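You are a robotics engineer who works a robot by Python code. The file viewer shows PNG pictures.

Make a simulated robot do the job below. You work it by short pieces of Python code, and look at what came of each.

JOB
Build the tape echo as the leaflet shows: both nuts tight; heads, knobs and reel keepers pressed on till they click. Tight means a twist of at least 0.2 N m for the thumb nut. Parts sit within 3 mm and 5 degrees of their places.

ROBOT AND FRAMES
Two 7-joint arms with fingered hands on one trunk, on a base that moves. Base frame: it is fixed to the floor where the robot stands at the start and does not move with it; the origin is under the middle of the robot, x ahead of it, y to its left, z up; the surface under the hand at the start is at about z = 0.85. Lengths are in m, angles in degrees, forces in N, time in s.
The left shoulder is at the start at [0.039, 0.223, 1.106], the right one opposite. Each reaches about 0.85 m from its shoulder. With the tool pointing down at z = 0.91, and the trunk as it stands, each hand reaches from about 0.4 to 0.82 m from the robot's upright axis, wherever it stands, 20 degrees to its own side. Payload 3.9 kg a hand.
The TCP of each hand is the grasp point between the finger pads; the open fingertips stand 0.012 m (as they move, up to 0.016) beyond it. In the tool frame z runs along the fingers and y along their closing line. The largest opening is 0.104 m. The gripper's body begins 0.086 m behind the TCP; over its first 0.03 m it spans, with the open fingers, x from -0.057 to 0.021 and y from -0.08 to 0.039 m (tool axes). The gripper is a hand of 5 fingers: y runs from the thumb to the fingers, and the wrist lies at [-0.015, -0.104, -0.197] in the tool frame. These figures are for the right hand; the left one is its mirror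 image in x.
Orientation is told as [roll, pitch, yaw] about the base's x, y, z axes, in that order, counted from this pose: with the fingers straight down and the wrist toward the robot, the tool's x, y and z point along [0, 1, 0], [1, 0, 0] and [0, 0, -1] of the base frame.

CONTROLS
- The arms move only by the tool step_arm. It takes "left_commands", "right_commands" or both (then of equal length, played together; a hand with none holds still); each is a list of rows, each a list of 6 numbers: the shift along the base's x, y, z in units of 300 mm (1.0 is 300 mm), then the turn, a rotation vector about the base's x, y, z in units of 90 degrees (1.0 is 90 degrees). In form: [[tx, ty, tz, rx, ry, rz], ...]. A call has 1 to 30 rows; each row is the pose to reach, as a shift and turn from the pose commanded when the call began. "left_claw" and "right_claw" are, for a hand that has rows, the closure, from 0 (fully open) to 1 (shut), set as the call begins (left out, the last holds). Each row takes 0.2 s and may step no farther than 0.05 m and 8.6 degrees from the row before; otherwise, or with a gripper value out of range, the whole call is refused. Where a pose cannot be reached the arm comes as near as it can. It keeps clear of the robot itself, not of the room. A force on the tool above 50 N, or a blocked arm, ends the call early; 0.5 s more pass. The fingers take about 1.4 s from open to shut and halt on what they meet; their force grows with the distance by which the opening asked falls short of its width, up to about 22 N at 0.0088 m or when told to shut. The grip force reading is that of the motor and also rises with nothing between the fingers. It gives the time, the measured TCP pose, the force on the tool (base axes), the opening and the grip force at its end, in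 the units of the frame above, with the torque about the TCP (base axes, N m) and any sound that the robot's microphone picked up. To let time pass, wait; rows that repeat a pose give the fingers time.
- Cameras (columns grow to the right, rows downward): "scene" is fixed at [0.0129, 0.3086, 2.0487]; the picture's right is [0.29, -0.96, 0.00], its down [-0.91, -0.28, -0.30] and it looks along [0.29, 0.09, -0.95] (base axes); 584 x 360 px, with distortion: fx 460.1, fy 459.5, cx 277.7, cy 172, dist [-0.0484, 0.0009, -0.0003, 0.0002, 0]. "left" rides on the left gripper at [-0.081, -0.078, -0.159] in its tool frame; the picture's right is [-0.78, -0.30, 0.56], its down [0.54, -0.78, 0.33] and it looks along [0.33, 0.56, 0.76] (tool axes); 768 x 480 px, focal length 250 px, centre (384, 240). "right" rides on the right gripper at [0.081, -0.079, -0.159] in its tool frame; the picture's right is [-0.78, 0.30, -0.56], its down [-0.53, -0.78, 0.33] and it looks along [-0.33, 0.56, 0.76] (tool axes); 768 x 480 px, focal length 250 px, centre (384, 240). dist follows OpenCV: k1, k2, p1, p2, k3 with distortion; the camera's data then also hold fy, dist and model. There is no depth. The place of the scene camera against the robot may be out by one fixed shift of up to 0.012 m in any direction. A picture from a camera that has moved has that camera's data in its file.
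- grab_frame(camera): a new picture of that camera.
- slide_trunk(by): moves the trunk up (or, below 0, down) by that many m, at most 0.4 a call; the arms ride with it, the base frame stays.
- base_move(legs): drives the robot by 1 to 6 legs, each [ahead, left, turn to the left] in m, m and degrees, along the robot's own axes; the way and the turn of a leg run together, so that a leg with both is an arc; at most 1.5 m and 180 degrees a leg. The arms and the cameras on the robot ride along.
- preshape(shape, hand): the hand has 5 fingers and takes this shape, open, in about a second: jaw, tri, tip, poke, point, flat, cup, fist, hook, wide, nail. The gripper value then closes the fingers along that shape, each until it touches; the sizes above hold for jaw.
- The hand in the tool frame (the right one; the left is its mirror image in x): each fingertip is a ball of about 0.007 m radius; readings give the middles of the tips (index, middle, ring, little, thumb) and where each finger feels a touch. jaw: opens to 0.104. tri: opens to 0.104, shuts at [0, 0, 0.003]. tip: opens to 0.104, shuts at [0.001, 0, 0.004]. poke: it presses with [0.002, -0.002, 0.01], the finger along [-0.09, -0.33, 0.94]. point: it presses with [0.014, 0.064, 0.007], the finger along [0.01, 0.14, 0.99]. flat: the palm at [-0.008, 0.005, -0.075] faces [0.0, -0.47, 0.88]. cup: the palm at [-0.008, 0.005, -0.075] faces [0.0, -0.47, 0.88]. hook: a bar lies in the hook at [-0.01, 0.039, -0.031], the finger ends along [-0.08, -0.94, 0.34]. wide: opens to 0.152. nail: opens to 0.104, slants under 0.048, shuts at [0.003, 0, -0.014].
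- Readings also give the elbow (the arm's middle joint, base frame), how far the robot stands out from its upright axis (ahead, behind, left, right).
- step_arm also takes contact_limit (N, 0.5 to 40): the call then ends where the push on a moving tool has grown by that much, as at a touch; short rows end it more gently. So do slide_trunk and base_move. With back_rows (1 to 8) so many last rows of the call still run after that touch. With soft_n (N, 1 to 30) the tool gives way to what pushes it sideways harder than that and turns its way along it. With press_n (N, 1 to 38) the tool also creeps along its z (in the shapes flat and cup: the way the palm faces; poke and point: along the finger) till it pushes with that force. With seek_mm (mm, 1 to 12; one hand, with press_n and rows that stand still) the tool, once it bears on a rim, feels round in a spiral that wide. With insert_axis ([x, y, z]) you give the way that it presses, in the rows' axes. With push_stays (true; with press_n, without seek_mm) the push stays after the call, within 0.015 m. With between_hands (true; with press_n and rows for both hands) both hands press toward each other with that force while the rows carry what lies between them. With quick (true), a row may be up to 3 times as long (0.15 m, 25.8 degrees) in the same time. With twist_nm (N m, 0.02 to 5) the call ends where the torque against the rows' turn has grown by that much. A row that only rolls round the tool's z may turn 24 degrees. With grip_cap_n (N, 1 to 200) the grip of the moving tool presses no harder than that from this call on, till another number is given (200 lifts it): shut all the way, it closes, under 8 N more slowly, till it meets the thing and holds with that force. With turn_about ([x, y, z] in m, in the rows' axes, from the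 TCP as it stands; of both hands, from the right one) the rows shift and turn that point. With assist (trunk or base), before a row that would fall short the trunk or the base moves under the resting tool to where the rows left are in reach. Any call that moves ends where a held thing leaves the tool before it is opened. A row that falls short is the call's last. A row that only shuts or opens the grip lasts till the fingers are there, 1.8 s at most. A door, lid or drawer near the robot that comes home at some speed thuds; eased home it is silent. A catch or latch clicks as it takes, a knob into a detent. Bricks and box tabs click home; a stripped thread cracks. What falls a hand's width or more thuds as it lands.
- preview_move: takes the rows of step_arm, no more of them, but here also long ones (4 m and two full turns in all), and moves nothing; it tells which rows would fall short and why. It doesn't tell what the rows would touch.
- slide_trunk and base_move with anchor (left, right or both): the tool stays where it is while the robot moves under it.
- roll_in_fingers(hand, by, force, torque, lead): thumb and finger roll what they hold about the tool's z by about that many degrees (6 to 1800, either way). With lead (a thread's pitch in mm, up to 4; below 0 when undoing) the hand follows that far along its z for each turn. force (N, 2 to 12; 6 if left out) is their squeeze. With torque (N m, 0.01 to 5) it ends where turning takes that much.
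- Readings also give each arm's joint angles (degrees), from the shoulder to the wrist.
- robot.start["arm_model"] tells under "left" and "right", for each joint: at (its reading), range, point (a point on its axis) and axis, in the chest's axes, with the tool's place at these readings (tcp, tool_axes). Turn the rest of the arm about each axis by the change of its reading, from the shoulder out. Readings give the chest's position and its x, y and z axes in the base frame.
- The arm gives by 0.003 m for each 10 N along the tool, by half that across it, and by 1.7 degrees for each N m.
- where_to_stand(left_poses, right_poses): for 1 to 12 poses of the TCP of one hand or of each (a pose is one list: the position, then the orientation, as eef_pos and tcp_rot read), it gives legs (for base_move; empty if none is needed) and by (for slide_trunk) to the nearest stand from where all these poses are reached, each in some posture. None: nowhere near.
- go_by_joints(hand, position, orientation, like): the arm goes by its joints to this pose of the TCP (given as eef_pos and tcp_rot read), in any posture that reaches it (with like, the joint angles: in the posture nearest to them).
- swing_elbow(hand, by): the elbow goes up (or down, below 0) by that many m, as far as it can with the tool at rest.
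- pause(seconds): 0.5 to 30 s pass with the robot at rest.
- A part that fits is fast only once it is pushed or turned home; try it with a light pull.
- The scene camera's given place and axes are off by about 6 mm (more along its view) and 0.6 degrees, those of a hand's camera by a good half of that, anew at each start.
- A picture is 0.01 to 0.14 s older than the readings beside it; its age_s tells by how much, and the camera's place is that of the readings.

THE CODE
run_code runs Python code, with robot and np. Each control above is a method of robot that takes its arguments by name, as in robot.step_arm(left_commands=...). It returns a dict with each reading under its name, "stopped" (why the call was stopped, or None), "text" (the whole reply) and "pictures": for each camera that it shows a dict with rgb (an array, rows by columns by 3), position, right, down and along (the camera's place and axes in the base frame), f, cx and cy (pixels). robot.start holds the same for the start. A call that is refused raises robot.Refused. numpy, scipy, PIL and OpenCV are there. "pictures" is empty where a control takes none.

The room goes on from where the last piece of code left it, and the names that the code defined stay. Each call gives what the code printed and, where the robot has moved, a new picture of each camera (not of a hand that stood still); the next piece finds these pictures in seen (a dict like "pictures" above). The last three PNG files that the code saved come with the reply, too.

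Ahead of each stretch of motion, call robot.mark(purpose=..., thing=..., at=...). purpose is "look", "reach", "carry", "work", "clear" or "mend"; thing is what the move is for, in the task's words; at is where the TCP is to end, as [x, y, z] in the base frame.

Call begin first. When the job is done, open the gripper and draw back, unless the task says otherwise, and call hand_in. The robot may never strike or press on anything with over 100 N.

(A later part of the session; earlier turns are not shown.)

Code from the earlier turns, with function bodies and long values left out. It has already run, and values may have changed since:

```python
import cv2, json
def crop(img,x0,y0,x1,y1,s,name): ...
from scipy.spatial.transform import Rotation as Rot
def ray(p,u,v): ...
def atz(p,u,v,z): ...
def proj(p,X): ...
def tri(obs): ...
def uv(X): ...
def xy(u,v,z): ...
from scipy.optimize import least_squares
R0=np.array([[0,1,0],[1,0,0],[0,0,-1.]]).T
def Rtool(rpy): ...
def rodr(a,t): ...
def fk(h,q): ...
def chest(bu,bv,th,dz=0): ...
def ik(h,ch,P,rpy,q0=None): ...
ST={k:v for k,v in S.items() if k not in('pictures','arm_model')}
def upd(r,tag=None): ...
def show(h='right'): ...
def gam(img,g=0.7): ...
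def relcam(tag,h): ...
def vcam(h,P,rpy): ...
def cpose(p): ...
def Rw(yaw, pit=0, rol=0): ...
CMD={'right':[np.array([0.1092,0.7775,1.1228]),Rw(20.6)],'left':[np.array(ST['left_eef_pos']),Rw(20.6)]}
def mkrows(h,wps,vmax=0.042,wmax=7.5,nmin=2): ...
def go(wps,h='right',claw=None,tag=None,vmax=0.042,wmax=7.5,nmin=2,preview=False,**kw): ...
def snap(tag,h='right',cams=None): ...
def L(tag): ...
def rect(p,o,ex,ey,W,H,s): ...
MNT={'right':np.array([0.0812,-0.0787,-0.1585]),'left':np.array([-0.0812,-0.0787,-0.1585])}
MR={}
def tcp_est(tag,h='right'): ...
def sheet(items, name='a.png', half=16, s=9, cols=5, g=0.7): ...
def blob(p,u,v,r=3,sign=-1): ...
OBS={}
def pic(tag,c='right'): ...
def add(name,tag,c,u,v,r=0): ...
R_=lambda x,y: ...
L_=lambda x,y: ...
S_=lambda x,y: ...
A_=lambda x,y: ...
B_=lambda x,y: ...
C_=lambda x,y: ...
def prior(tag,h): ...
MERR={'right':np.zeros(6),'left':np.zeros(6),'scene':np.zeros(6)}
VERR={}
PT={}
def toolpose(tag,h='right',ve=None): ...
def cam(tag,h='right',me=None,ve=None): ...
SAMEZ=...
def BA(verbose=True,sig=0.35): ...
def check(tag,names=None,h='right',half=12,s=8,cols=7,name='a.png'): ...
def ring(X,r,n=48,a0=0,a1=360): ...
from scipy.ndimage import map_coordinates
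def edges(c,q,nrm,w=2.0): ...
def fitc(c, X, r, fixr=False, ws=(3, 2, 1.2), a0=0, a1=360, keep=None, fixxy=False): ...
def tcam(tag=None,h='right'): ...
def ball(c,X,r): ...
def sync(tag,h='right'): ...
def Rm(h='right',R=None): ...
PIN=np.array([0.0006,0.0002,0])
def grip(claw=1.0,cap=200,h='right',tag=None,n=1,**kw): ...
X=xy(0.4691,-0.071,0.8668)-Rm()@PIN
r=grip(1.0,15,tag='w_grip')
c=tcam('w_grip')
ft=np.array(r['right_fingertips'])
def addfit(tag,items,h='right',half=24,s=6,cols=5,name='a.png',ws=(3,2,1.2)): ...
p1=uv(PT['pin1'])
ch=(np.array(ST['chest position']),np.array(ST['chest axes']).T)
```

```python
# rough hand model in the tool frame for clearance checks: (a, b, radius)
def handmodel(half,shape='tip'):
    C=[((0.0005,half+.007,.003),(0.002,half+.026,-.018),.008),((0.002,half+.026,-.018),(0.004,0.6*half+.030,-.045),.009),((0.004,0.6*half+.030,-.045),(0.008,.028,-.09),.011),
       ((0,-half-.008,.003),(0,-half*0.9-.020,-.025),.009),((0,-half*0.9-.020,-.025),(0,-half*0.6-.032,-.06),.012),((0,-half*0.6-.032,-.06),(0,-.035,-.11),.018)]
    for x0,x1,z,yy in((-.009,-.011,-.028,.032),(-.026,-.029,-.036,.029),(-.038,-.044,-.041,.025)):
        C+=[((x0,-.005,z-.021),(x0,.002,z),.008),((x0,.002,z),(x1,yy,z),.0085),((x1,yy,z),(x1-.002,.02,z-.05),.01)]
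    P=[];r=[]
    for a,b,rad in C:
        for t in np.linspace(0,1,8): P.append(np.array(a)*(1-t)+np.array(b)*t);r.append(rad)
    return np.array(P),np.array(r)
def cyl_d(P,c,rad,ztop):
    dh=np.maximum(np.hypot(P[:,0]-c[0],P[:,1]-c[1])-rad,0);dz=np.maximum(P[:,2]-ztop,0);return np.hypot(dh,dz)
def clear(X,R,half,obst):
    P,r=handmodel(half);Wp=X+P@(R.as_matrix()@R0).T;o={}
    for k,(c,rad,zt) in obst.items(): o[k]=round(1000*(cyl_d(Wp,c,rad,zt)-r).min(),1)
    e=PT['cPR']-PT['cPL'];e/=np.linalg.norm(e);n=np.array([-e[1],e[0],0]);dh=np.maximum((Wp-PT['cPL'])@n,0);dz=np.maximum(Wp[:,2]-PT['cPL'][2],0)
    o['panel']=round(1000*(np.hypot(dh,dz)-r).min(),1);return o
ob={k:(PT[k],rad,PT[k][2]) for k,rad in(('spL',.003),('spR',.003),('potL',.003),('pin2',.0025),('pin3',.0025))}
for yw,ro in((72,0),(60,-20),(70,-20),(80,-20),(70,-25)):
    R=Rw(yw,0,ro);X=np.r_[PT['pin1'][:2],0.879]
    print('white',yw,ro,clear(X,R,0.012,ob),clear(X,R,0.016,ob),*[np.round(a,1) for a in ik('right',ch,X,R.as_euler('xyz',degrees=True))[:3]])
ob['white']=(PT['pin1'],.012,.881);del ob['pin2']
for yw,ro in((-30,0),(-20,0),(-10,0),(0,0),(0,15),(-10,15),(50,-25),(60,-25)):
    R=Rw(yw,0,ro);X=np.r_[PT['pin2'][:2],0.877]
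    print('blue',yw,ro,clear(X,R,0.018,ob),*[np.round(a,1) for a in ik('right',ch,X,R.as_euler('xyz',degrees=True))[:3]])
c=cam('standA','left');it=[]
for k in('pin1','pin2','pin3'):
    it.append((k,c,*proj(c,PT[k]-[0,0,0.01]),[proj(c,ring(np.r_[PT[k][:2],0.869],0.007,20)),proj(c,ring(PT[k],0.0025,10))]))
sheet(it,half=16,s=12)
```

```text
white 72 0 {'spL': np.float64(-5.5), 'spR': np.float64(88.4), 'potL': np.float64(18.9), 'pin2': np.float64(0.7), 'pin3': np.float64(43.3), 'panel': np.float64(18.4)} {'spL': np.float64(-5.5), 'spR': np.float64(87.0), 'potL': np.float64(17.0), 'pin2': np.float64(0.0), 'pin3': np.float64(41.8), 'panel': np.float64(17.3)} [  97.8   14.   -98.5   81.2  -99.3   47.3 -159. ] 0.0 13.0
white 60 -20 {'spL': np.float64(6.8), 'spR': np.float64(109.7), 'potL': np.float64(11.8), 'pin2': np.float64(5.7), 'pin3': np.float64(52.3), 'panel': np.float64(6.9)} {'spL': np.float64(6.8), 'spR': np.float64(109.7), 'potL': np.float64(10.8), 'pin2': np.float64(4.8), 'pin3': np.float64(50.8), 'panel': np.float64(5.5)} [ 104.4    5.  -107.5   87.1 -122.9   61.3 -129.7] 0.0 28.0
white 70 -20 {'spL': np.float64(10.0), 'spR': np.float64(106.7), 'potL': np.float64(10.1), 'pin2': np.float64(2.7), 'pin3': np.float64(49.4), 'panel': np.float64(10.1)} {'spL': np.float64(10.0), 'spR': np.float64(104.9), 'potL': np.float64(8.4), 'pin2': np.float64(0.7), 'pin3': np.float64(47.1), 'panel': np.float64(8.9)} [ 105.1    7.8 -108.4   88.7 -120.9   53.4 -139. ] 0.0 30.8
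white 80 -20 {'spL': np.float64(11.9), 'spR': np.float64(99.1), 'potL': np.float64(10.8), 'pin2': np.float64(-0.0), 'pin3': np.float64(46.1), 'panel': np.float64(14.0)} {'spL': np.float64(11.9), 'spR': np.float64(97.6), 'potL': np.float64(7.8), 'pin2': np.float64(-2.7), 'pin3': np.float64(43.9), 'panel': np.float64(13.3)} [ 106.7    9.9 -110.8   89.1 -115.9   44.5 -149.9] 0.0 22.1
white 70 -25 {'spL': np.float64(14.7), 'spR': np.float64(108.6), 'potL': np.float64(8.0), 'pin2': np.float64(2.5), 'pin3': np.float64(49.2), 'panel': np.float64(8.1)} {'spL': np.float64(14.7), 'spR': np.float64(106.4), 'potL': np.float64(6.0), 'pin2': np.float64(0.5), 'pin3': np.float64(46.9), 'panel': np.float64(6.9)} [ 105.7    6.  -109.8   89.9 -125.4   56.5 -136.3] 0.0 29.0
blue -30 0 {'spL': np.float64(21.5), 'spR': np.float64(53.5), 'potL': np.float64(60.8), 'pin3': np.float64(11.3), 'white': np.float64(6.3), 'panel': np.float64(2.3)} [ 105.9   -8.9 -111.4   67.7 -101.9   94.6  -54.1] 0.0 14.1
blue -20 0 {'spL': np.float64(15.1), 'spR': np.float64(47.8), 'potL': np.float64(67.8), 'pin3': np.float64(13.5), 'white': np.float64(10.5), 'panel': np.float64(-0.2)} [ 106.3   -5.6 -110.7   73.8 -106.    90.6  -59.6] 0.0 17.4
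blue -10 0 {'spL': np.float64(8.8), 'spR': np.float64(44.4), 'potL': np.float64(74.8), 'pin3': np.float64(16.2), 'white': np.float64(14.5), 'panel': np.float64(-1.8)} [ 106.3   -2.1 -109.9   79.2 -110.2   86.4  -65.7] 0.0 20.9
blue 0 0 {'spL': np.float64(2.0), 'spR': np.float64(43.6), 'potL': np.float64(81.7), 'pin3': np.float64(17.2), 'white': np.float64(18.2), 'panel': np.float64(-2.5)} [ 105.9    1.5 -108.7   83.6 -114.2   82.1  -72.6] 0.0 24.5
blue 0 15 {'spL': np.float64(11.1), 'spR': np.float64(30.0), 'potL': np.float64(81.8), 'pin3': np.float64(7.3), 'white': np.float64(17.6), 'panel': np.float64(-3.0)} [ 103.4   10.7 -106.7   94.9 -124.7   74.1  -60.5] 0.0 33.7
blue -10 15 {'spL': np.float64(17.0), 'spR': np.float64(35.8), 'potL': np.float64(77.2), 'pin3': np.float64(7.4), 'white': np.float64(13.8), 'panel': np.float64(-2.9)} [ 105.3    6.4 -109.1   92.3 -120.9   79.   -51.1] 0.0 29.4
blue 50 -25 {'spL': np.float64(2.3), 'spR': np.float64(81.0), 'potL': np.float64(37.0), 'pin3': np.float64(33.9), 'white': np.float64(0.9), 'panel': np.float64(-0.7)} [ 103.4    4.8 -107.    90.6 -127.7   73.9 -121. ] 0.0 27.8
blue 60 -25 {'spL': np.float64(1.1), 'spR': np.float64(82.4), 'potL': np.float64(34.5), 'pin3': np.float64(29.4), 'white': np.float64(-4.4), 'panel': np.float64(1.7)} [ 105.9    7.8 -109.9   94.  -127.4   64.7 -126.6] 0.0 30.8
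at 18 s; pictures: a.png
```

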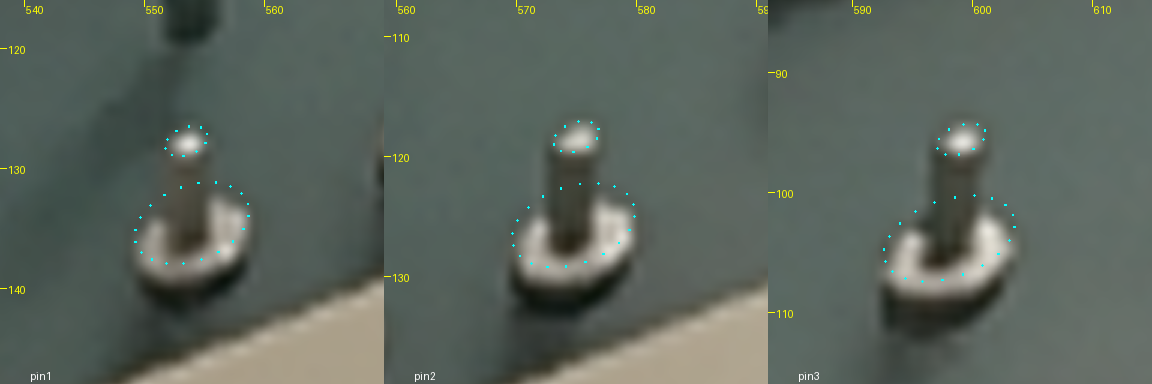

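```python
sync('w_grip')
c=cam('w_grip');Xw,rr,_=fitc(c,PT['white'],0.003,ws=(2.5,1.5,1));print(uv(Xw),rr)
BALL=np.array([0.0003,0.0002,0.003])
R=Rw(-50,0,-20);X=np.r_[Xw[:2],0.8642]-Rm(R=R)@BALL
robot.mark(purpose='reach',thing='white pulley, with the hand leaning so the knuckles will clear the spindle',at=list(X))
rows,P,Rn=mkrows('right',[(X,R)],wmax=7.5)
r=upd(robot.step_arm(right_commands=[[0]*6]*2+rows,right_claw=0.69));CMD['right']=[P,Rn];show()
r=grip(1.0,15,tag='w_grip2')
print(check('w_grip2',['white','hMR','hFR','hBR','reel1'],half=22,s=6))
```

```text
sync [-0.  -1.3  0.3] rot err [ 0.11 -0.04  0.01]
[ 0.4703 -0.0723  0.8681] 0.0031667345670700195
right t 20.4 uv [ 0.4702 -0.0736  0.8683] rot [-20.2, 0.0, -28.9] F [0.4, 0.6, -0.1] T [-0.02, 0.01, -0.01] w 0.0332 gf 0.0 stop None
right t 21.9 uv [ 0.4701 -0.0734  0.868 ] rot [-20.1, 0.0, -28.8] F [0.0, -1.3, 1.1] T [-0.02, 0.01, -0.05] w 0.0209 gf 15.0 stop None
['right_fingertips: [[0.0018, 0.015, 0.0029], [-0.0083, -0.004, -0.0522], [-0.0248, -0.0073, -0.06], [-0.0359, -0.0077, -0.0663], [0.0, -0.0177, 0.0012]]', 'right_touch: [[0.0018, 0.0107, 0.0036], -, -, -, [-0.0005, -0.0117, 0.0023]]']
{'white': array([385.9, 284.1]), 'hFR': array([360.5,  92.8]), 'reel1': array([251.4, 302.3])}
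at 22 s; pictures: scene, right, a.png
```

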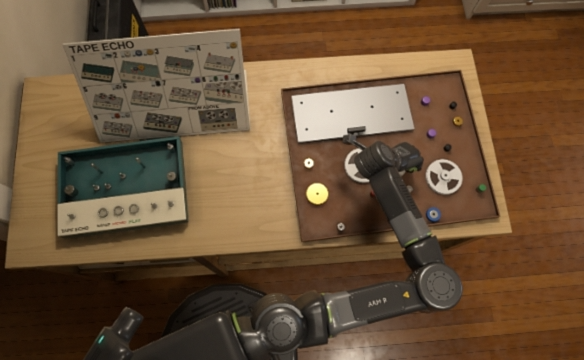

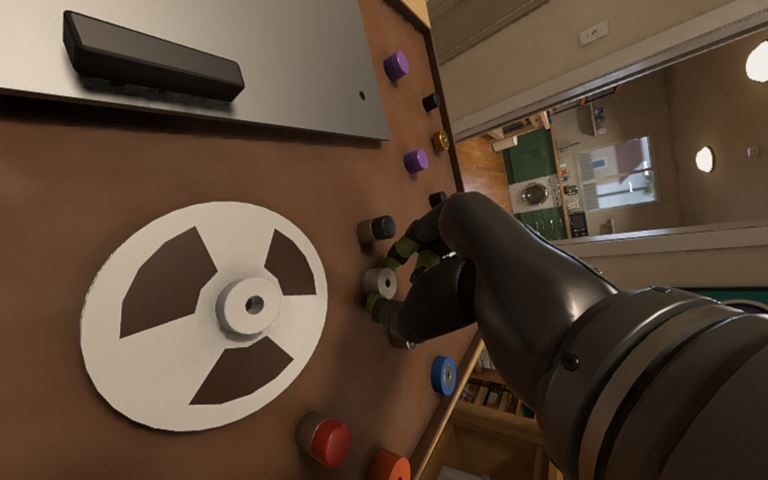

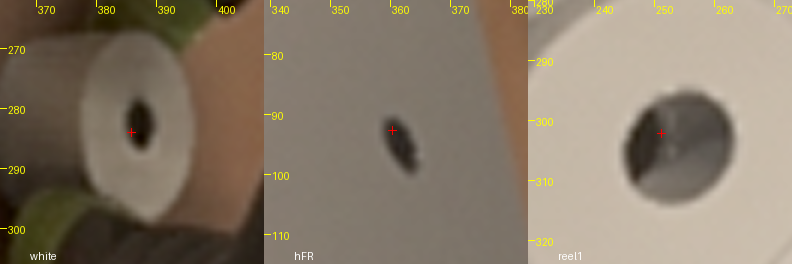

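```python
add('hFR','w_grip2','right',361.8,95.2);add('reel1','w_grip2','right',254.2,304.4)
new={'red':{'w_hov':(296,420),'w_grip':(323,437),'w_grip2':(337,445)},'black':{'w_hov':(344.5,249),'w_grip':(371,225.5),'w_grip2':(389.5,226)},'knob1':{'w_hov':(358.6,116.6),'w_grip':(379.5,81),'w_grip2':(402.5,64.5)},'knob2':{'w_hov':(390.3,185.3),'w_grip':(417,158.5),'w_grip2':(422.5,159)},'keep1':{'w_hov':(405,131),'w_grip':(429,102),'w_grip2':(436.5,100.5)}}
sl={'red':(643,659),'black':(556,435),'knob1':(423,232),'knob2':(577,263),'keep1':(535,133),'keep2':(713,220),'green':(1165,113)}
ss={'red':(524,662),'black':(652,470),'knob1':(782,200),'knob2':(812,363),'keep1':(917,223),'keep2':(890,435),'green':(1063,637)}
sr={'red':(617,773),'black':(861,587),'knob1':(1040,403),'knob2':(1030,534),'keep1':(1132,458),'keep2':(1078,610)}
for k in sl:
    add(k,'start','left',*L_(*sl[k]));add(k,'standA','scene',*S_(*ss[k]))
    if k in sr: add(k,'start','right',*R_(*sr[k]))
    for t,q in new.get(k,{}).items(): add(k,t,'right',*q)
SAMEZ+=[['red','black','green'],['knob1','knob2'],['keep1','keep2']]
BA(False)
RAD={'red':.01,'black':.01,'green':.01,'knob1':.011,'knob2':.011,'keep1':.009,'keep2':.009}
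it=[]
for k in sl:
    for key in list(OBS[k]):
        if key[1]=='scene': continue
        c=cam(*key);X,r,e=fitc(c,PT[k],RAD[k],ws=(1.5,1.0));q=proj(c,X)
        it.append((k+' %.1f'%(r*2000),c,*q,[proj(c,ring(X,r,24)),q]));add(k,*key,*q)
c=cam('w_grip2')
for k,r0 in(('blue',.018),('nut2',.013),('orange',.014)):
    X,r,e=fitc(c,PT[k],r0,ws=(2,1.5,1.0));q=proj(c,X);it.append((k+' %.1f'%(r*2000),c,*q,[proj(c,ring(X,r,24)),q]))
sheet(it,half=22,s=4,cols=8)
```

```text
right [ 2.1 -3.3 -1.3] [ 0.43  0.13 -0.07] sd [1.  1.  1.1]
left [-0.3 -1.  -2.3] [-0.08  0.07  0.18] sd [1.2 1.2 1.3]
scene [ 0.7  1.1 -3.5] [-0.07  0.4  -0.13] sd [3.8 3.5 2.2]
('w_grip', 'right') rms 0.52 [('black', array([ 1., -1.]))] [-0.4  0.1  0.1]
('w_grip2', 'right') rms 0.62 [('black', array([-1.2,  0.7]))] [ 0.5  0.8 -0.4]
at 22 s; pictures: a.png
```

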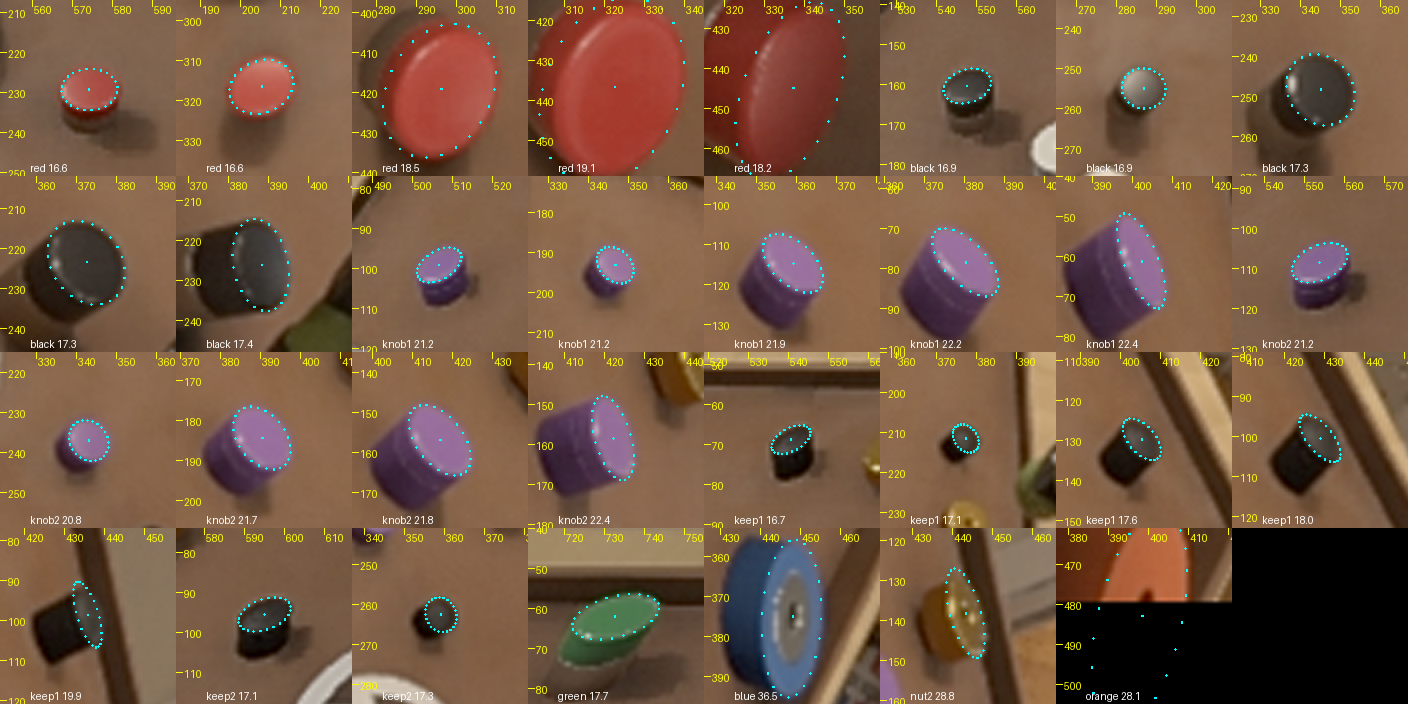

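```python
c=cam('w_grip2');add('blue','w_grip2','right',*proj(c,fitc(c,PT['blue'],.018,ws=(2,1.5,1))[0]))
BA(False)
for k in PT: print(k,uv(PT[k]),end='; ')
def inhand(tag,X,h='right'):
    P,R=toolpose(tag,h);return R.T@(X-P)
c=cam('w_grip2');Xw=atz(c,387.3,282.6,PT['white'][2]);X2,r2,_=fitc(c,Xw,0.012,ws=(1.5,1));print('\n',uv(Xw),uv(X2),r2)
HP=inhand('w_grip2',Xw);print('in hand',HP)
sync('w_grip2')
R=Rw(58,0,-20);Hh=0.0143
X=PT['pin1']+[0,0,Hh+0.015]-Rm(R=R)@HP
w=[(CMD['right'][0]+[0,0,0.07],None),(xy(0.56,0.28,1.0),Rw(5,0,-20)),(X+[0.0,0,0.065]+xy(-0.005,-0.03,0),Rw(53,0,-20)),(X+[0,0,0.03],R),(X,R)]
go(w,preview=True)
```

```text
right [ 1.6 -2.9 -1.2] [ 0.48  0.15 -0.05] sd [1.  1.  1.1]
left [-0.6 -0.7 -2.2] [-0.06  0.08  0.23] sd [1.2 1.2 1.3]
scene [ 0.5  3.7 -2.9] [-0.2   0.39 -0.15] sd [3.7 3.5 2.2]
hBL [0.6908 0.1764 0.8649]; hFL [0.6093 0.1698 0.8649]; hML [0.659  0.0945 0.8649]; hMR [ 0.6641 -0.0209  0.8649]; hBR [ 0.7037 -0.0992  0.8649]; hFR [ 0.6215 -0.0999  0.8649]; nut1 [0.5099 0.1728 0.8685]; yellow [0.4237 0.1587 0.8673]; reel1 [0.495  0.0276 0.8744]; reel2 [ 0.4465 -0.1892  0.8744]; white [ 0.4682 -0.0712  0.87  ]; orange [ 0.3407 -0.0327  0.8729]; blue [ 0.3453 -0.1415  0.8662]; nut2 [ 0.6031 -0.2558  0.8685]; guide1 [0.3301 0.1064 0.8666]; guide2 [ 0.4169 -0.0841  0.8739]; cFL [0.3537 0.8304 0.8917]; cFR [0.3749 0.5016 0.8917]; cBL [0.5833 0.8449 0.8914]; cPL [0.439  0.8357 0.8917]; cPR [0.4584 0.5083 0.8917]; studL [0.5558 0.8162 0.9128]; potL [0.4743 0.8074 0.9104]; spL [0.5261 0.7346 0.9314]; spR [0.5335 0.619  0.9314]; pin1 [0.4827 0.7452 0.8885]; pin2 [0.4847 0.7143 0.8885]; pin3 [0.5105 0.6754 0.8885]; gL [0.401  0.7937 0.9203]; ring1 [0.4051 0.7144 0.8988]; ring2 [0.4075 0.6743 0.8988]; ring3 [0.4104 0.6341 0.8989]; pP [0.413  0.5817 0.9226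]; potR [0.4922 0.5393 0.9104]; studR [0.5741 0.5418 0.9128]; red [0.4128 0.0098 0.8801]; black [ 0.5127 -0.0756  0.8801]; knob1 [ 0.672  -0.1762  0.8708]; knob2 [ 0.572  -0.1755  0.8708]; keep1 [ 0.653  -0.2525  0.87  ]; keep2 [ 0.5273 -0.2128  0.87  ]; green [ 0.4039 -0.28    0.8801]; 
 [ 0.4705 -0.0717  0.87  ] [ 0.4703 -0.0717  0.87  ] 0.011918824429443461
in hand [-0.0009 -0.0002 -0.0031]
sync [-0.3 -0.4 -0.3] rot err [-0.05 -0.04  0.09]
26 every row is in reach
right fingertips at the last pose, as now bent (base frame): [[0.185, 0.884, 0.912], [0.172, 0.867, 0.967], [0.185, 0.862, 0.98], [0.193, 0.859, 0.99], [0.181, 0.852, 0.913]]
at 22 s; pictures: scene
```

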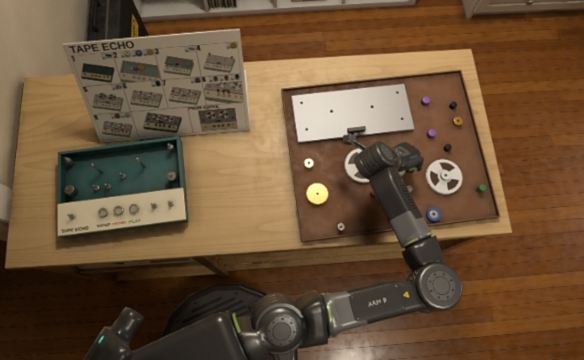

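```python
robot.mark(purpose='carry',thing='white pulley to the left wheel pin',at=list(np.r_[X[:2],0.881]))
r=go(w,tag='w_pin');snap('w_pinL','left')
print(check('w_pin',['pin1','pin2','pin3','spL','spR','potL','studL','gL','ring1','ring2','ring3','cFL','cPL','cBL'],half=14,s=7))
c=tcam('w_pin');print(proj(c,HP))
crop(gam(pic('w_pin')['rgb']),320,235,440,335,9,'b.png')
```

```text
right t 27.6 uv [0.4837 0.7464 0.9153] rot [-19.9, 0.2, 79.2] F [0.7, 0.6, 0.0] T [0.04, 0.03, 0.04] w 0.0187 gf 14.7 stop None
{'pin1': array([359. , 284.7]), 'pin2': array([361. , 322.7]), 'pin3': array([381.9, 364.4]), 'spL': array([430.1, 295.1]), 'spR': array([442.5, 440.4]), 'potL': array([370.7, 205.6]), 'studL': array([423.4, 214. ]), 'gL': array([295. , 196.7]), 'ring1': array([275.1, 344.8]), 'ring2': array([276. , 422.9]), 'cFL': array([177., 114.]), 'cPL': array([320.4, 164.5]), 'cBL': array([417.9, 198.7])}
[387.3 282.6]
at 28 s; pictures: scene, right, a.png, b.png
```

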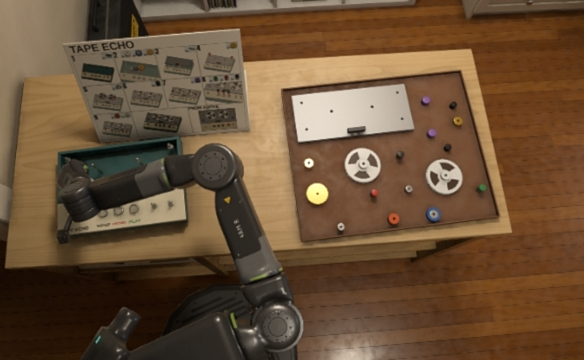

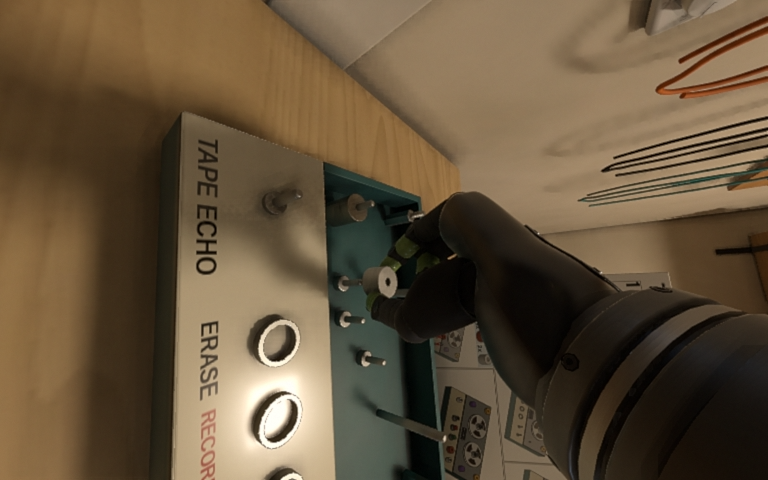

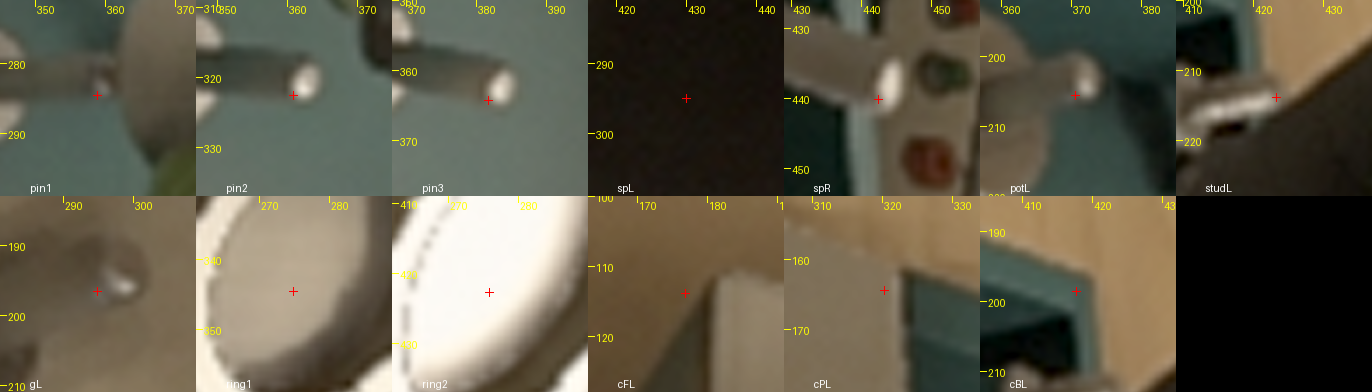

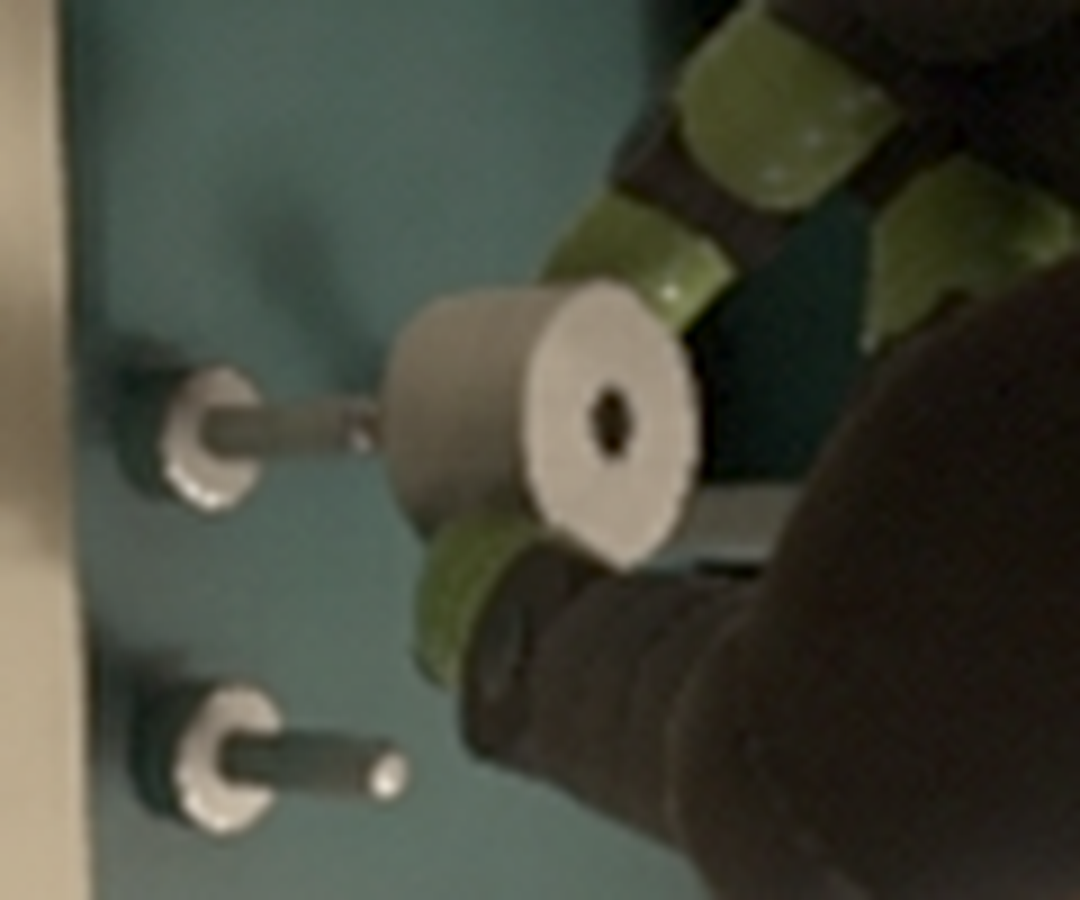

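```python
for k,q in {'pin1':(360.1,282.1),'pin2':(362.6,320.6),'pin3':(383.5,362.6),'spR':(443.9,438.0),'potL':(372.1,203.1),'gL':(298.6,193.8),'cFL':(181.3,110.8),'cPL':(323.0,161.2),'cBL':(419.8,196.3)}.items(): add(k,'w_pin','right',*q)
BA(False)
def fit2(c,X,r1,r2,ws=(1.5,1)):
    a,ra,_=fitc(c,X,r1,ws=ws);b,rb,_=fitc(c,X,r2,ws=ws);return a,ra,b,rb
it=[]
for key in(('w_pin','right'),('standA','right'),('standA','left')):
  c=cam(*key)
  for k in('ring1','ring2','ring3'):
    if key[0]=='w_pin' and k=='ring3': continue
    it.append((k,c,*proj(c,PT[k]),[proj(c,ring(PT[k],0.0095,24)),proj(c,ring(PT[k],0.0125,24))]))
sheet(it,half=30,s=5,cols=4)
crop(gam(pic('w_pinL','left')['rgb']),490,40,690,200,6,'b.png')
for k in('pin1','pin2','pin3','spL','spR'): print(k,uv(PT[k]))
```

```text
right [ 2.7 -3.7 -1. ] [ 0.43  0.17 -0.12] sd [0.7 0.7 1.1]
left [ 0.3 -1.  -2.3] [-0.07  0.12  0.17] sd [1.  1.  1.2]
scene [-0.4  4.1 -2.5] [-0.18  0.38 -0.08] sd [3.6 3.4 2. ]
pin1 [0.4818 0.7468 0.8885]
pin2 [0.4841 0.7156 0.8886]
pin3 [0.51   0.6766 0.8886]
spL [0.5256 0.7361 0.9313]
spR [0.533  0.6205 0.9313]
at 28 s; pictures: a.png, b.png
```

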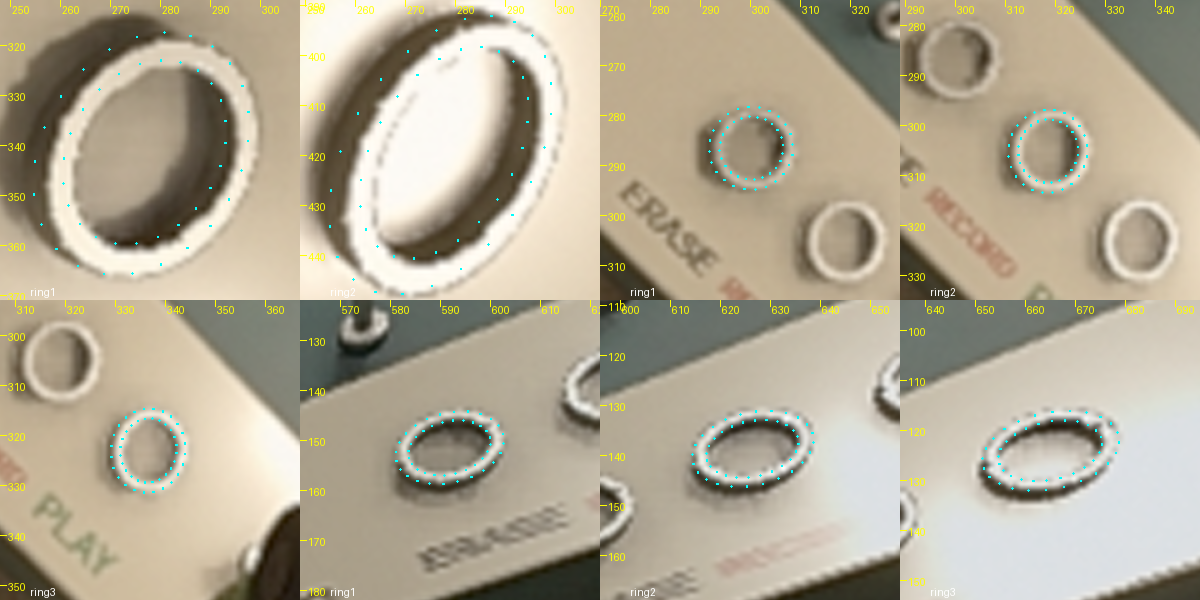

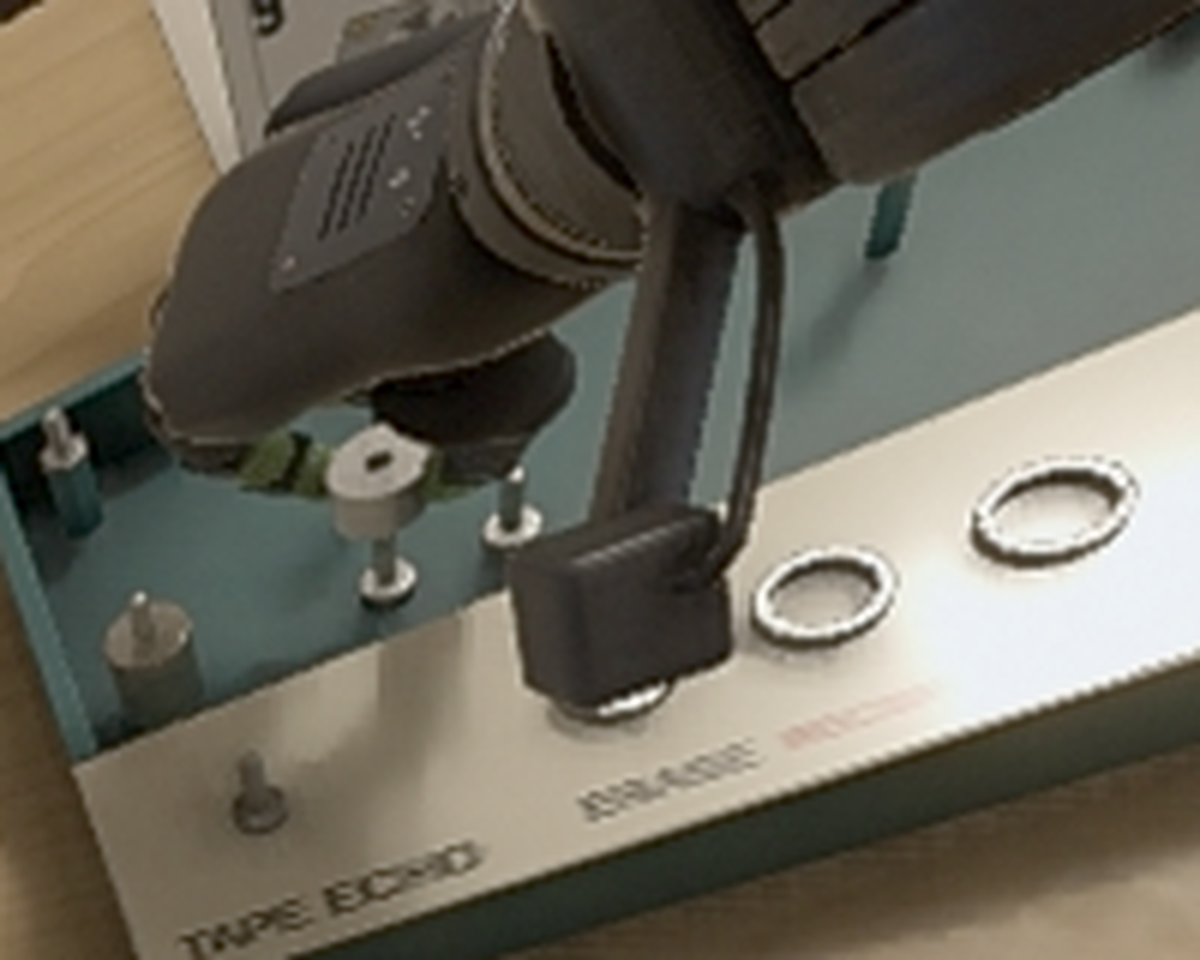

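```python
def ridge(c,X,r=0.011,n=60):
    # centre of a bright ring: brightness-weighted fit of its mid line
    I=np.asarray(c['rgb']).astype(float).mean(2)
    def sc(x):
        Y=np.r_[x,X[2]];f=lambda rr:map_coordinates(I,proj(c,ring(Y,rr,n))[:,::-1].T,order=1)
        return -(f(r-0.0008)+f(r+0.0008)-f(r-0.0022)-f(r+0.0022)).mean()
    from scipy.optimize import minimize
    s=minimize(lambda d:sc(X[:2]+d*1e-3),[0,0],method='Nelder-Mead',options=dict(initial_simplex=[[0,0],[1,0],[0,1]],xatol=0.01));return np.r_[X[:2]+s.x*1e-3,X[2]]
it=[]
for key in(('w_pin','right'),('standA','right'),('standA','left')):
  c=cam(*key)
  for k in('ring1','ring2','ring3'):
    if key[0]=='w_pin' and k=='ring3': continue
    X=ridge(c,PT[k]);add(k,*key,*proj(c,X));print(key,k,(uv(X-PT[k])*1000).round(1))
    it.append((k,c,*proj(c,X),[proj(c,ring(X,0.0095,24)),proj(c,ring(X,0.0125,24))]))
sheet(it,half=30,s=5,cols=4)
BA(False)
for k in('pin1','pin2','pin3','spL','spR','ring1','white'): print(k,uv(PT[k]))
Xw=atz(cam('w_grip2'),387.3,282.6,PT['white'][2]);HP=inhand('w_grip2',Xw);print('HP',HP)
c=cam('w_pin');P,R=toolpose('w_pin');Xh=P+R@HP
Xf,rf,_=fitc(c,Xh,0.003,ws=(1.5,1));Xg,rg,_=fitc(c,Xh,0.012,ws=(1.5,1));print('held',uv(Xh),uv(Xf),uv(Xg),rg)
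Xp=atz(c,*OBS['pin1'][('w_pin','right')],PT['pin1'][2]);print('pin',uv(Xp),'delta',uv(Xp-Xf)*1000)
cl=cam('standA','left');print('left cam: seen',490+378/6-.5,40+461/6-.5,'pred',proj(cl,Xf))
```

```text
('w_pin', 'right') ring1 [ 1.4 -0.8  0. ]
('w_pin', 'right') ring2 [ 1.6 -1.   0. ]
('standA', 'right') ring1 [ 1.  -0.8  0. ]
('standA', 'right') ring2 [ 1.  -0.7  0. ]
('standA', 'right') ring3 [ 0.6 -0.5  0. ]
('standA', 'left') ring1 [ 0.9 -0.3  0. ]
('standA', 'left') ring2 [ 1.1 -0.4  0. ]
('standA', 'left') ring3 [ 0.6 -0.3  0. ]
right [ 2.9 -3.6 -0.8] [ 0.43  0.15 -0.1 ] sd [0.7 0.7 1. ]
left [ 0.2 -0.8 -2.3] [-0.05  0.12  0.16] sd [1.  1.  1.2]
scene [ 0.3  4.5 -2.3] [-0.19  0.41 -0.1 ] sd [3.6 3.4 2. ]
pin1 [0.482  0.7469 0.8883]
pin2 [0.4842 0.7156 0.8883]
pin3 [0.5102 0.6766 0.8883]
spL [0.5258 0.7361 0.9312]
spR [0.5331 0.6204 0.9311]
ring1 [0.4051 0.7154 0.9   ]
white [ 0.4688 -0.0701  0.8694]
HP [ 0.0004 -0.0007 -0.0026]
held [0.4818 0.7461 0.9169] [0.4821 0.7469 0.9169] [0.4824 0.7469 0.9169] 0.011960851207113465
pin [0.4816 0.747  0.8883] delta [ -0.5241   0.1066 -28.6428]
left cam: seen 552.5 116.33333333333333 pred [552.6381 116.3105]
at 28 s; pictures: a.png
```

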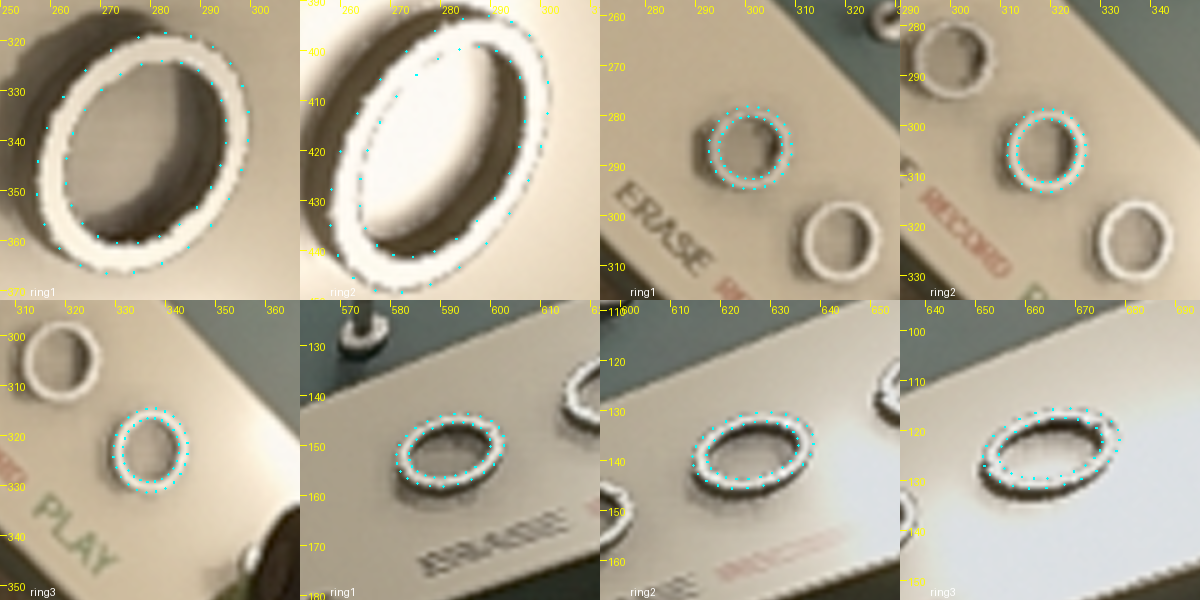

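```python
sync('w_pin')
z0=CMD['right'][0][2]
X=CMD['right'][0]+xy(-0.0004,0.0001,0)
r=go([(X-[0,0,0.010],None),(X-[0,0,0.037],None)],vmax=0.004,contact_limit=3,tag='w_down')
print('sunk',z0-prior('w_down','right')[0][2])
crop(gam(pic('w_down')['rgb']),320,235,440,335,7,'a.png')
```

```text
sync [ 0.3  0.7 -0.1] rot err [-0.25  0.17  0.14]
!! stopped in row 7 (right hand): the force on the tool changed by as much as was asked; the commanded pose now lies on the row's line, as far along as the tool got off by [0.0004 0.0019 0.0242]
clock: 29.4
left_eef_pos: [-0.1627, 0.9211, 1.1542]
left_tcp_rot: [-0.1, 0.2, 41.6]
left_ft_force: [0.1, -0.2, 0.5]
left_wrist_torque: [0.0, -0.01, 0.04]
left_grip_width: 0.1035
left_gripper_force: 0.1
left_shape: jaw
left_fingertips: [[-0.0056, 0.058, 0.0035], [0.0116, 0.0585, 0.0041], [0.0277, 0.0601, -0.0002], [0.043, 0.0562, -0.0187], [-0.0006, -0.0592, 0.0017]]
left_joint angles: [28.5, 109.5, 21.9, 123.4, 109.4, -85.1, 38.6]
left_elbow: [-0.5228, 0.8559, 1.2155]
right_eef_pos: [0.1831, 0.8715, 0.9018]
right_tcp_rot: [-19.9, 0.4, 79.2]
right_ft_force: [0.3, -2.8, -1.1]
right_wrist_torque: [-0.03, -0.02, 0.0]
right_grip_width: 0.0185
right_gripper_force: 15.5
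right_shape: tip
right_fingertips: [[0.0006, 0.0151, 0.0043], [-0.0079, -0.0018, -0.0594], [-0.0243, -0.004, -0.0652], [-0.0373, -0.0055, -0.071], [-0.0002, -0.0162, 0.0023]]
right_touch: [[0.0016, 0.0113, 0.0041], -, -, -, [0.001, -0.0119, 0.0027]]
right_joint angles: [102.6, 6.1, -100.3, 87.6, -123.5, 68.2, -132.6]
right_elbow: [0.256, 0.512, 1.1386]
right joints allow a turn about the tool's z of: [90.0, -20.0]
trunk travel left (down, up): [-0.224, 0.168]
robot x, y, heading: [-0.1788, 0.4517, 41.6]
stands out: [0.587, 0.406, 0.609, 0.298]
chest position: [-0.1798, 0.4503, 1.1082]
chest axes: [[0.7439, 0.6605, -0.102], [-0.6641, 0.7477, -0.0018], [0.0751, 0.069, 0.9948]]
stopped in row 7 (right hand): the force on the tool changed by as much as was asked; the commanded pose now lies on the row's line, as far along as the tool got
right t 29.4 uv [0.4833 0.748  0.9018] rot [-19.9, 0.4, 79.2] F [0.3, -2.8, -1.1] T [-0.03, -0.02, 0.0] w 0.0185 gf 15.5 stop stopped in row 7 (right hand): the force on the tool changed by as much as was asked; the commanded pose now lies on the row's line, as far along as the tool got
sunk 0.013080301402965122
at 29 s; pictures: scene, right, a.png
```

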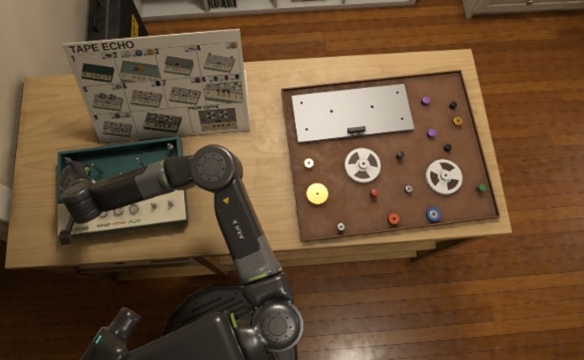

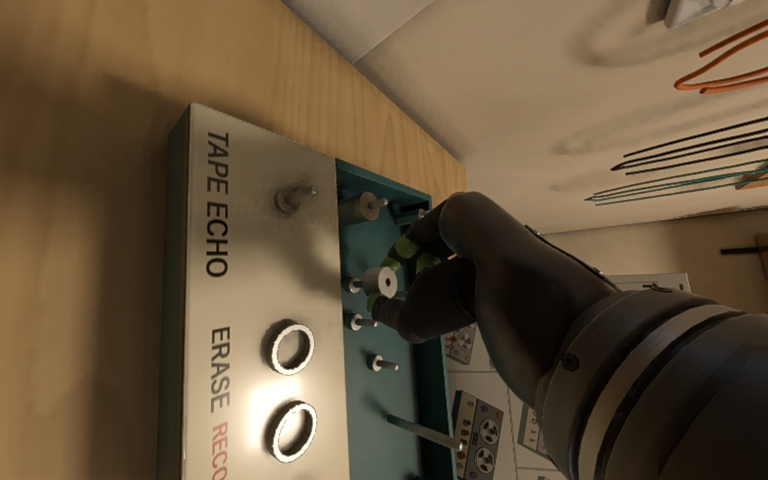

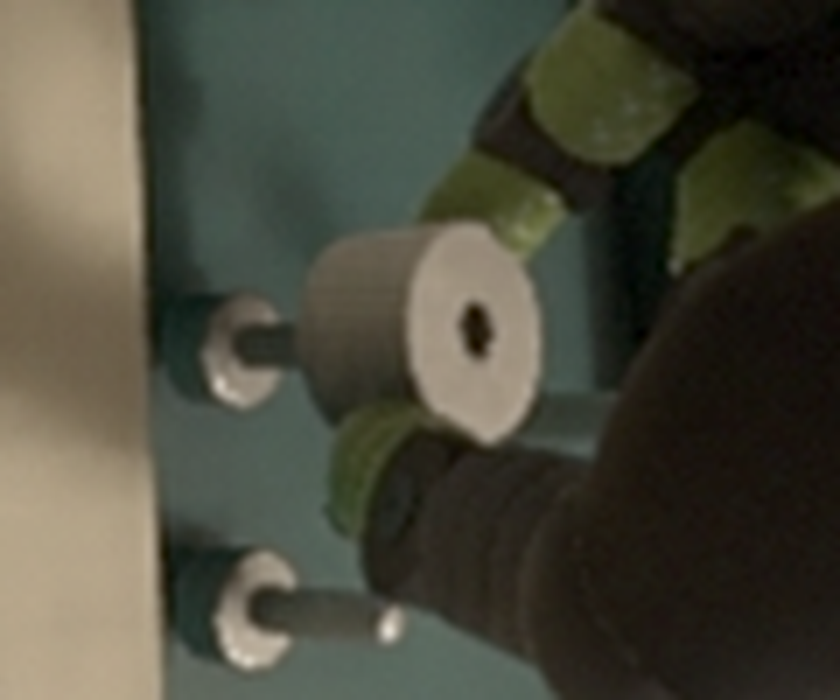

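```python
def track(tag,ref,names,h='right',half=7,srch=5,add_=True,minsc=0.8):
    # carry the marks of view ref into view tag by matching patches warped through the level plane of each point
    c=cam(tag,h);c0=cam(ref,h);I=np.asarray(c['rgb']).astype(np.float32);I0=np.asarray(c0['rgb']).astype(np.float32);out={}
    for k in names:
        hf=16 if k.startswith('ring') else half
        q0=np.array(OBS[k][(ref,h)]) if (ref,h) in OBS[k] else proj(c0,PT[k]);X=atz(c0,*q0,PT[k][2]);q=proj(c,X)
        if not(hf+srch<q[0]<767-hf-srch and hf+srch<q[1]<479-hf-srch): continue
        s=4;g=np.arange(-hf*s,hf*s+1)/s;gx,gy=np.meshgrid(q[0]+g,q[1]+g)
        J=np.c_[proj(c0,atz(c,q[0]+1,q[1],X[2]))-q0,proj(c0,atz(c,q[0],q[1]+1,X[2]))-q0]
        mx=q0[0]+J[0,0]*(gx-q[0])+J[0,1]*(gy-q[1]);my=q0[1]+J[1,0]*(gx-q[0])+J[1,1]*(gy-q[1])
        T=cv2.remap(I0,mx.astype(np.float32),my.astype(np.float32),cv2.INTER_CUBIC)
        g2=np.arange(-(hf+srch)*s,(hf+srch)*s+1)/s;gx,gy=np.meshgrid(q[0]+g2,q[1]+g2)
        Wn=cv2.remap(I,gx.astype(np.float32),gy.astype(np.float32),cv2.INTER_CUBIC)
        m=cv2.matchTemplate(Wn,T,cv2.TM_CCOEFF_NORMED);_,sc,_,loc=cv2.minMaxLoc(m);d=np.array(loc)/s-srch
        out[k]=(d,round(sc,2))
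        if add_ and sc>minsc: add(k,tag,h,*(q+d))
    print({k:(v[0].tolist(),v[1]) for k,v in out.items()})
def pnp(tag,h='right',sig=0.35):
    key=(tag,h);ks=[k for k in OBS if key in OBS[k] and k in PT];X=np.array([PT[k] for k in ks]);Q=np.array([OBS[k][key] for k in ks]);sv=np.r_[[0.0007]*3,[0.0012]*3]
    f=lambda x:np.r_[((np.atleast_2d(proj(cam(tag,h,ve=x),X))-Q)/sig).ravel(),x/sv]
    s=least_squares(f,np.zeros(6),x_scale=1e-3,loss='soft_l1',f_scale=2.5);VERR[key]=s.x
    print('pnp',(uv(s.x[:3])*1000).round(1),np.degrees(s.x[3:]).round(2),{k:e.round(1).tolist() for k,e in zip(ks,(s.fun[:-6]*sig).reshape(-1,2))})
track('w_down','w_pin',['pin2','pin3','spR','potL','gL','cFL','cPL','cBL','ring1','ring2'],half=4)
pnp('w_down')
P,R=toolpose('w_down');Xh=P+R@HP;c=cam('w_down');Xf,rf,_=fitc(c,Xh,0.003,ws=(1.5,1));print(uv(P),uv(Xh),uv(Xf),'pin',uv(PT['pin1']))
print(uv(toolpose('w_pin')[0]))
r=upd(robot.pause(seconds=0.5));print(r['right_mean force'] if 'right_mean force' in r else r['text'],uv(r['right_eef_pos']))
```

```text
{'pin2': ([0.5, -0.25], 0.96), 'pin3': ([0.5, 0.0], 0.98), 'spR': ([0.5, -0.25], 0.98), 'potL': ([0.25, -0.25], 0.96), 'gL': ([0.75, -1.25], 0.88), 'cFL': ([0.75, -0.5], 0.97), 'cPL': ([0.5, -0.25], 0.97), 'cBL': ([0.0, -0.25], 0.98), 'ring1': ([0.75, 0.0], 0.99), 'ring2': ([0.5, -0.5], 0.95)}
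pnp [-0.1 -0.2 -0.4] [ 0.02 -0.01  0.01] {'cFL': [-0.1, -0.3], 'cBL': [0.3, 0.5], 'cPL': [-0.1, 0.2], 'potL': [0.4, 0.0], 'spR': [0.2, -0.1], 'pin2': [0.1, -0.1], 'pin3': [-0.1, -0.4], 'gL': [-0.1, 0.6], 'ring1': [-0.2, -0.4], 'ring2': [0.1, 0.1]}
[0.4831 0.7474 0.9011] [0.4817 0.7476 0.9035] [0.482  0.7483 0.9035] pin [0.482  0.7469 0.8883]
[0.4833 0.746  0.9146]
[-0.16, -2.31, -0.6] [0.4833 0.7481 0.9018]
at 30 s; pictures: scene
```

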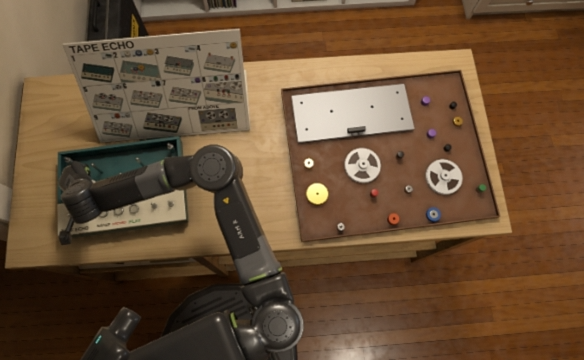

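```python
def go(wps,h='right',claw=None,tag=None,vmax=0.042,wmax=7.5,nmin=2,preview=False,hold=0,**kw):
    rows,P,R=mkrows(h,wps,vmax,wmax,nmin)
    if preview:
        t=robot.preview_move(**{h+'_commands':rows})['text'];print(len(rows),t.split('\n')[0]);return
    a={h+'_commands':[[0]*6]*hold+rows}
    if claw is not None: a[h+'_claw']=claw
    r=robot.step_arm(**a,**kw);upd(r)
    CMD[h]=[P,R];d=np.array(r[h+'_eef_pos'])-P
    if r['stopped'] or np.linalg.norm(d)>0.004:
        print('!! off by',(uv(d)*1000).round(1));CMD[h][0]=np.array(r[h+'_eef_pos'])
    show(h);extra(r,h)
    if tag: snap(tag,h)
    return r
def extra(r,h='right'):
    for l in r['text'].split('\n'):
        k=l.split(':')[0]
        if k==h+'_touch' or k==h+'_mean force' or not(k.startswith(('left_','right_','clock','trunk travel','robot x','stands out','chest','stopped','right joints allow','left joints allow'))): print('  ',l)
def show(h='right'):
    print(h,'t',ST['clock'],'uv',uv(ST[h+'_eef_pos']),'rot',ST[h+'_tcp_rot'],'Fuv',uv(ST[h+'_ft_force']).round(1),'T',ST[h+'_wrist_torque'],'w',ST[h+'_grip_width'],'gf',ST[h+'_gripper_force'],'stop',(ST['stopped'] or '')[:90])
CMD['right'][0]=toolpose('w_down')[0].copy();z0=CMD['right'][0][2]
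X=CMD['right'][0]+xy(-0.0002,-0.0012,0)
r=go([(X-[0,0,0.002],None),(X-[0,0,0.023],None)],vmax=0.003,contact_limit=5,tag='w_down2')
print('sunk',z0-prior('w_down2','right')[0][2])
crop(gam(pic('w_down2')['rgb']),320,235,440,335,7,'a.png')
```

```text
!! off by [-0.7  1.1  5.3]
right t 32.6 uv [0.4822 0.7473 0.8834] rot [-19.9, 0.2, 79.1] Fuv [ 0.5 -0.4  0.9] T [-0.01, 0.01, 0.03] w 0.0179 gf 15.5 stop stopped in row 10 (right hand): the force on the tool changed by as much as was asked; the
   right_touch: [[0.001, 0.0114, 0.0034], -, -, -, [0.0009, -0.0115, 0.0027]]
sunk 0.018661053440059527
at 33 s; pictures: scene, right, a.png
```

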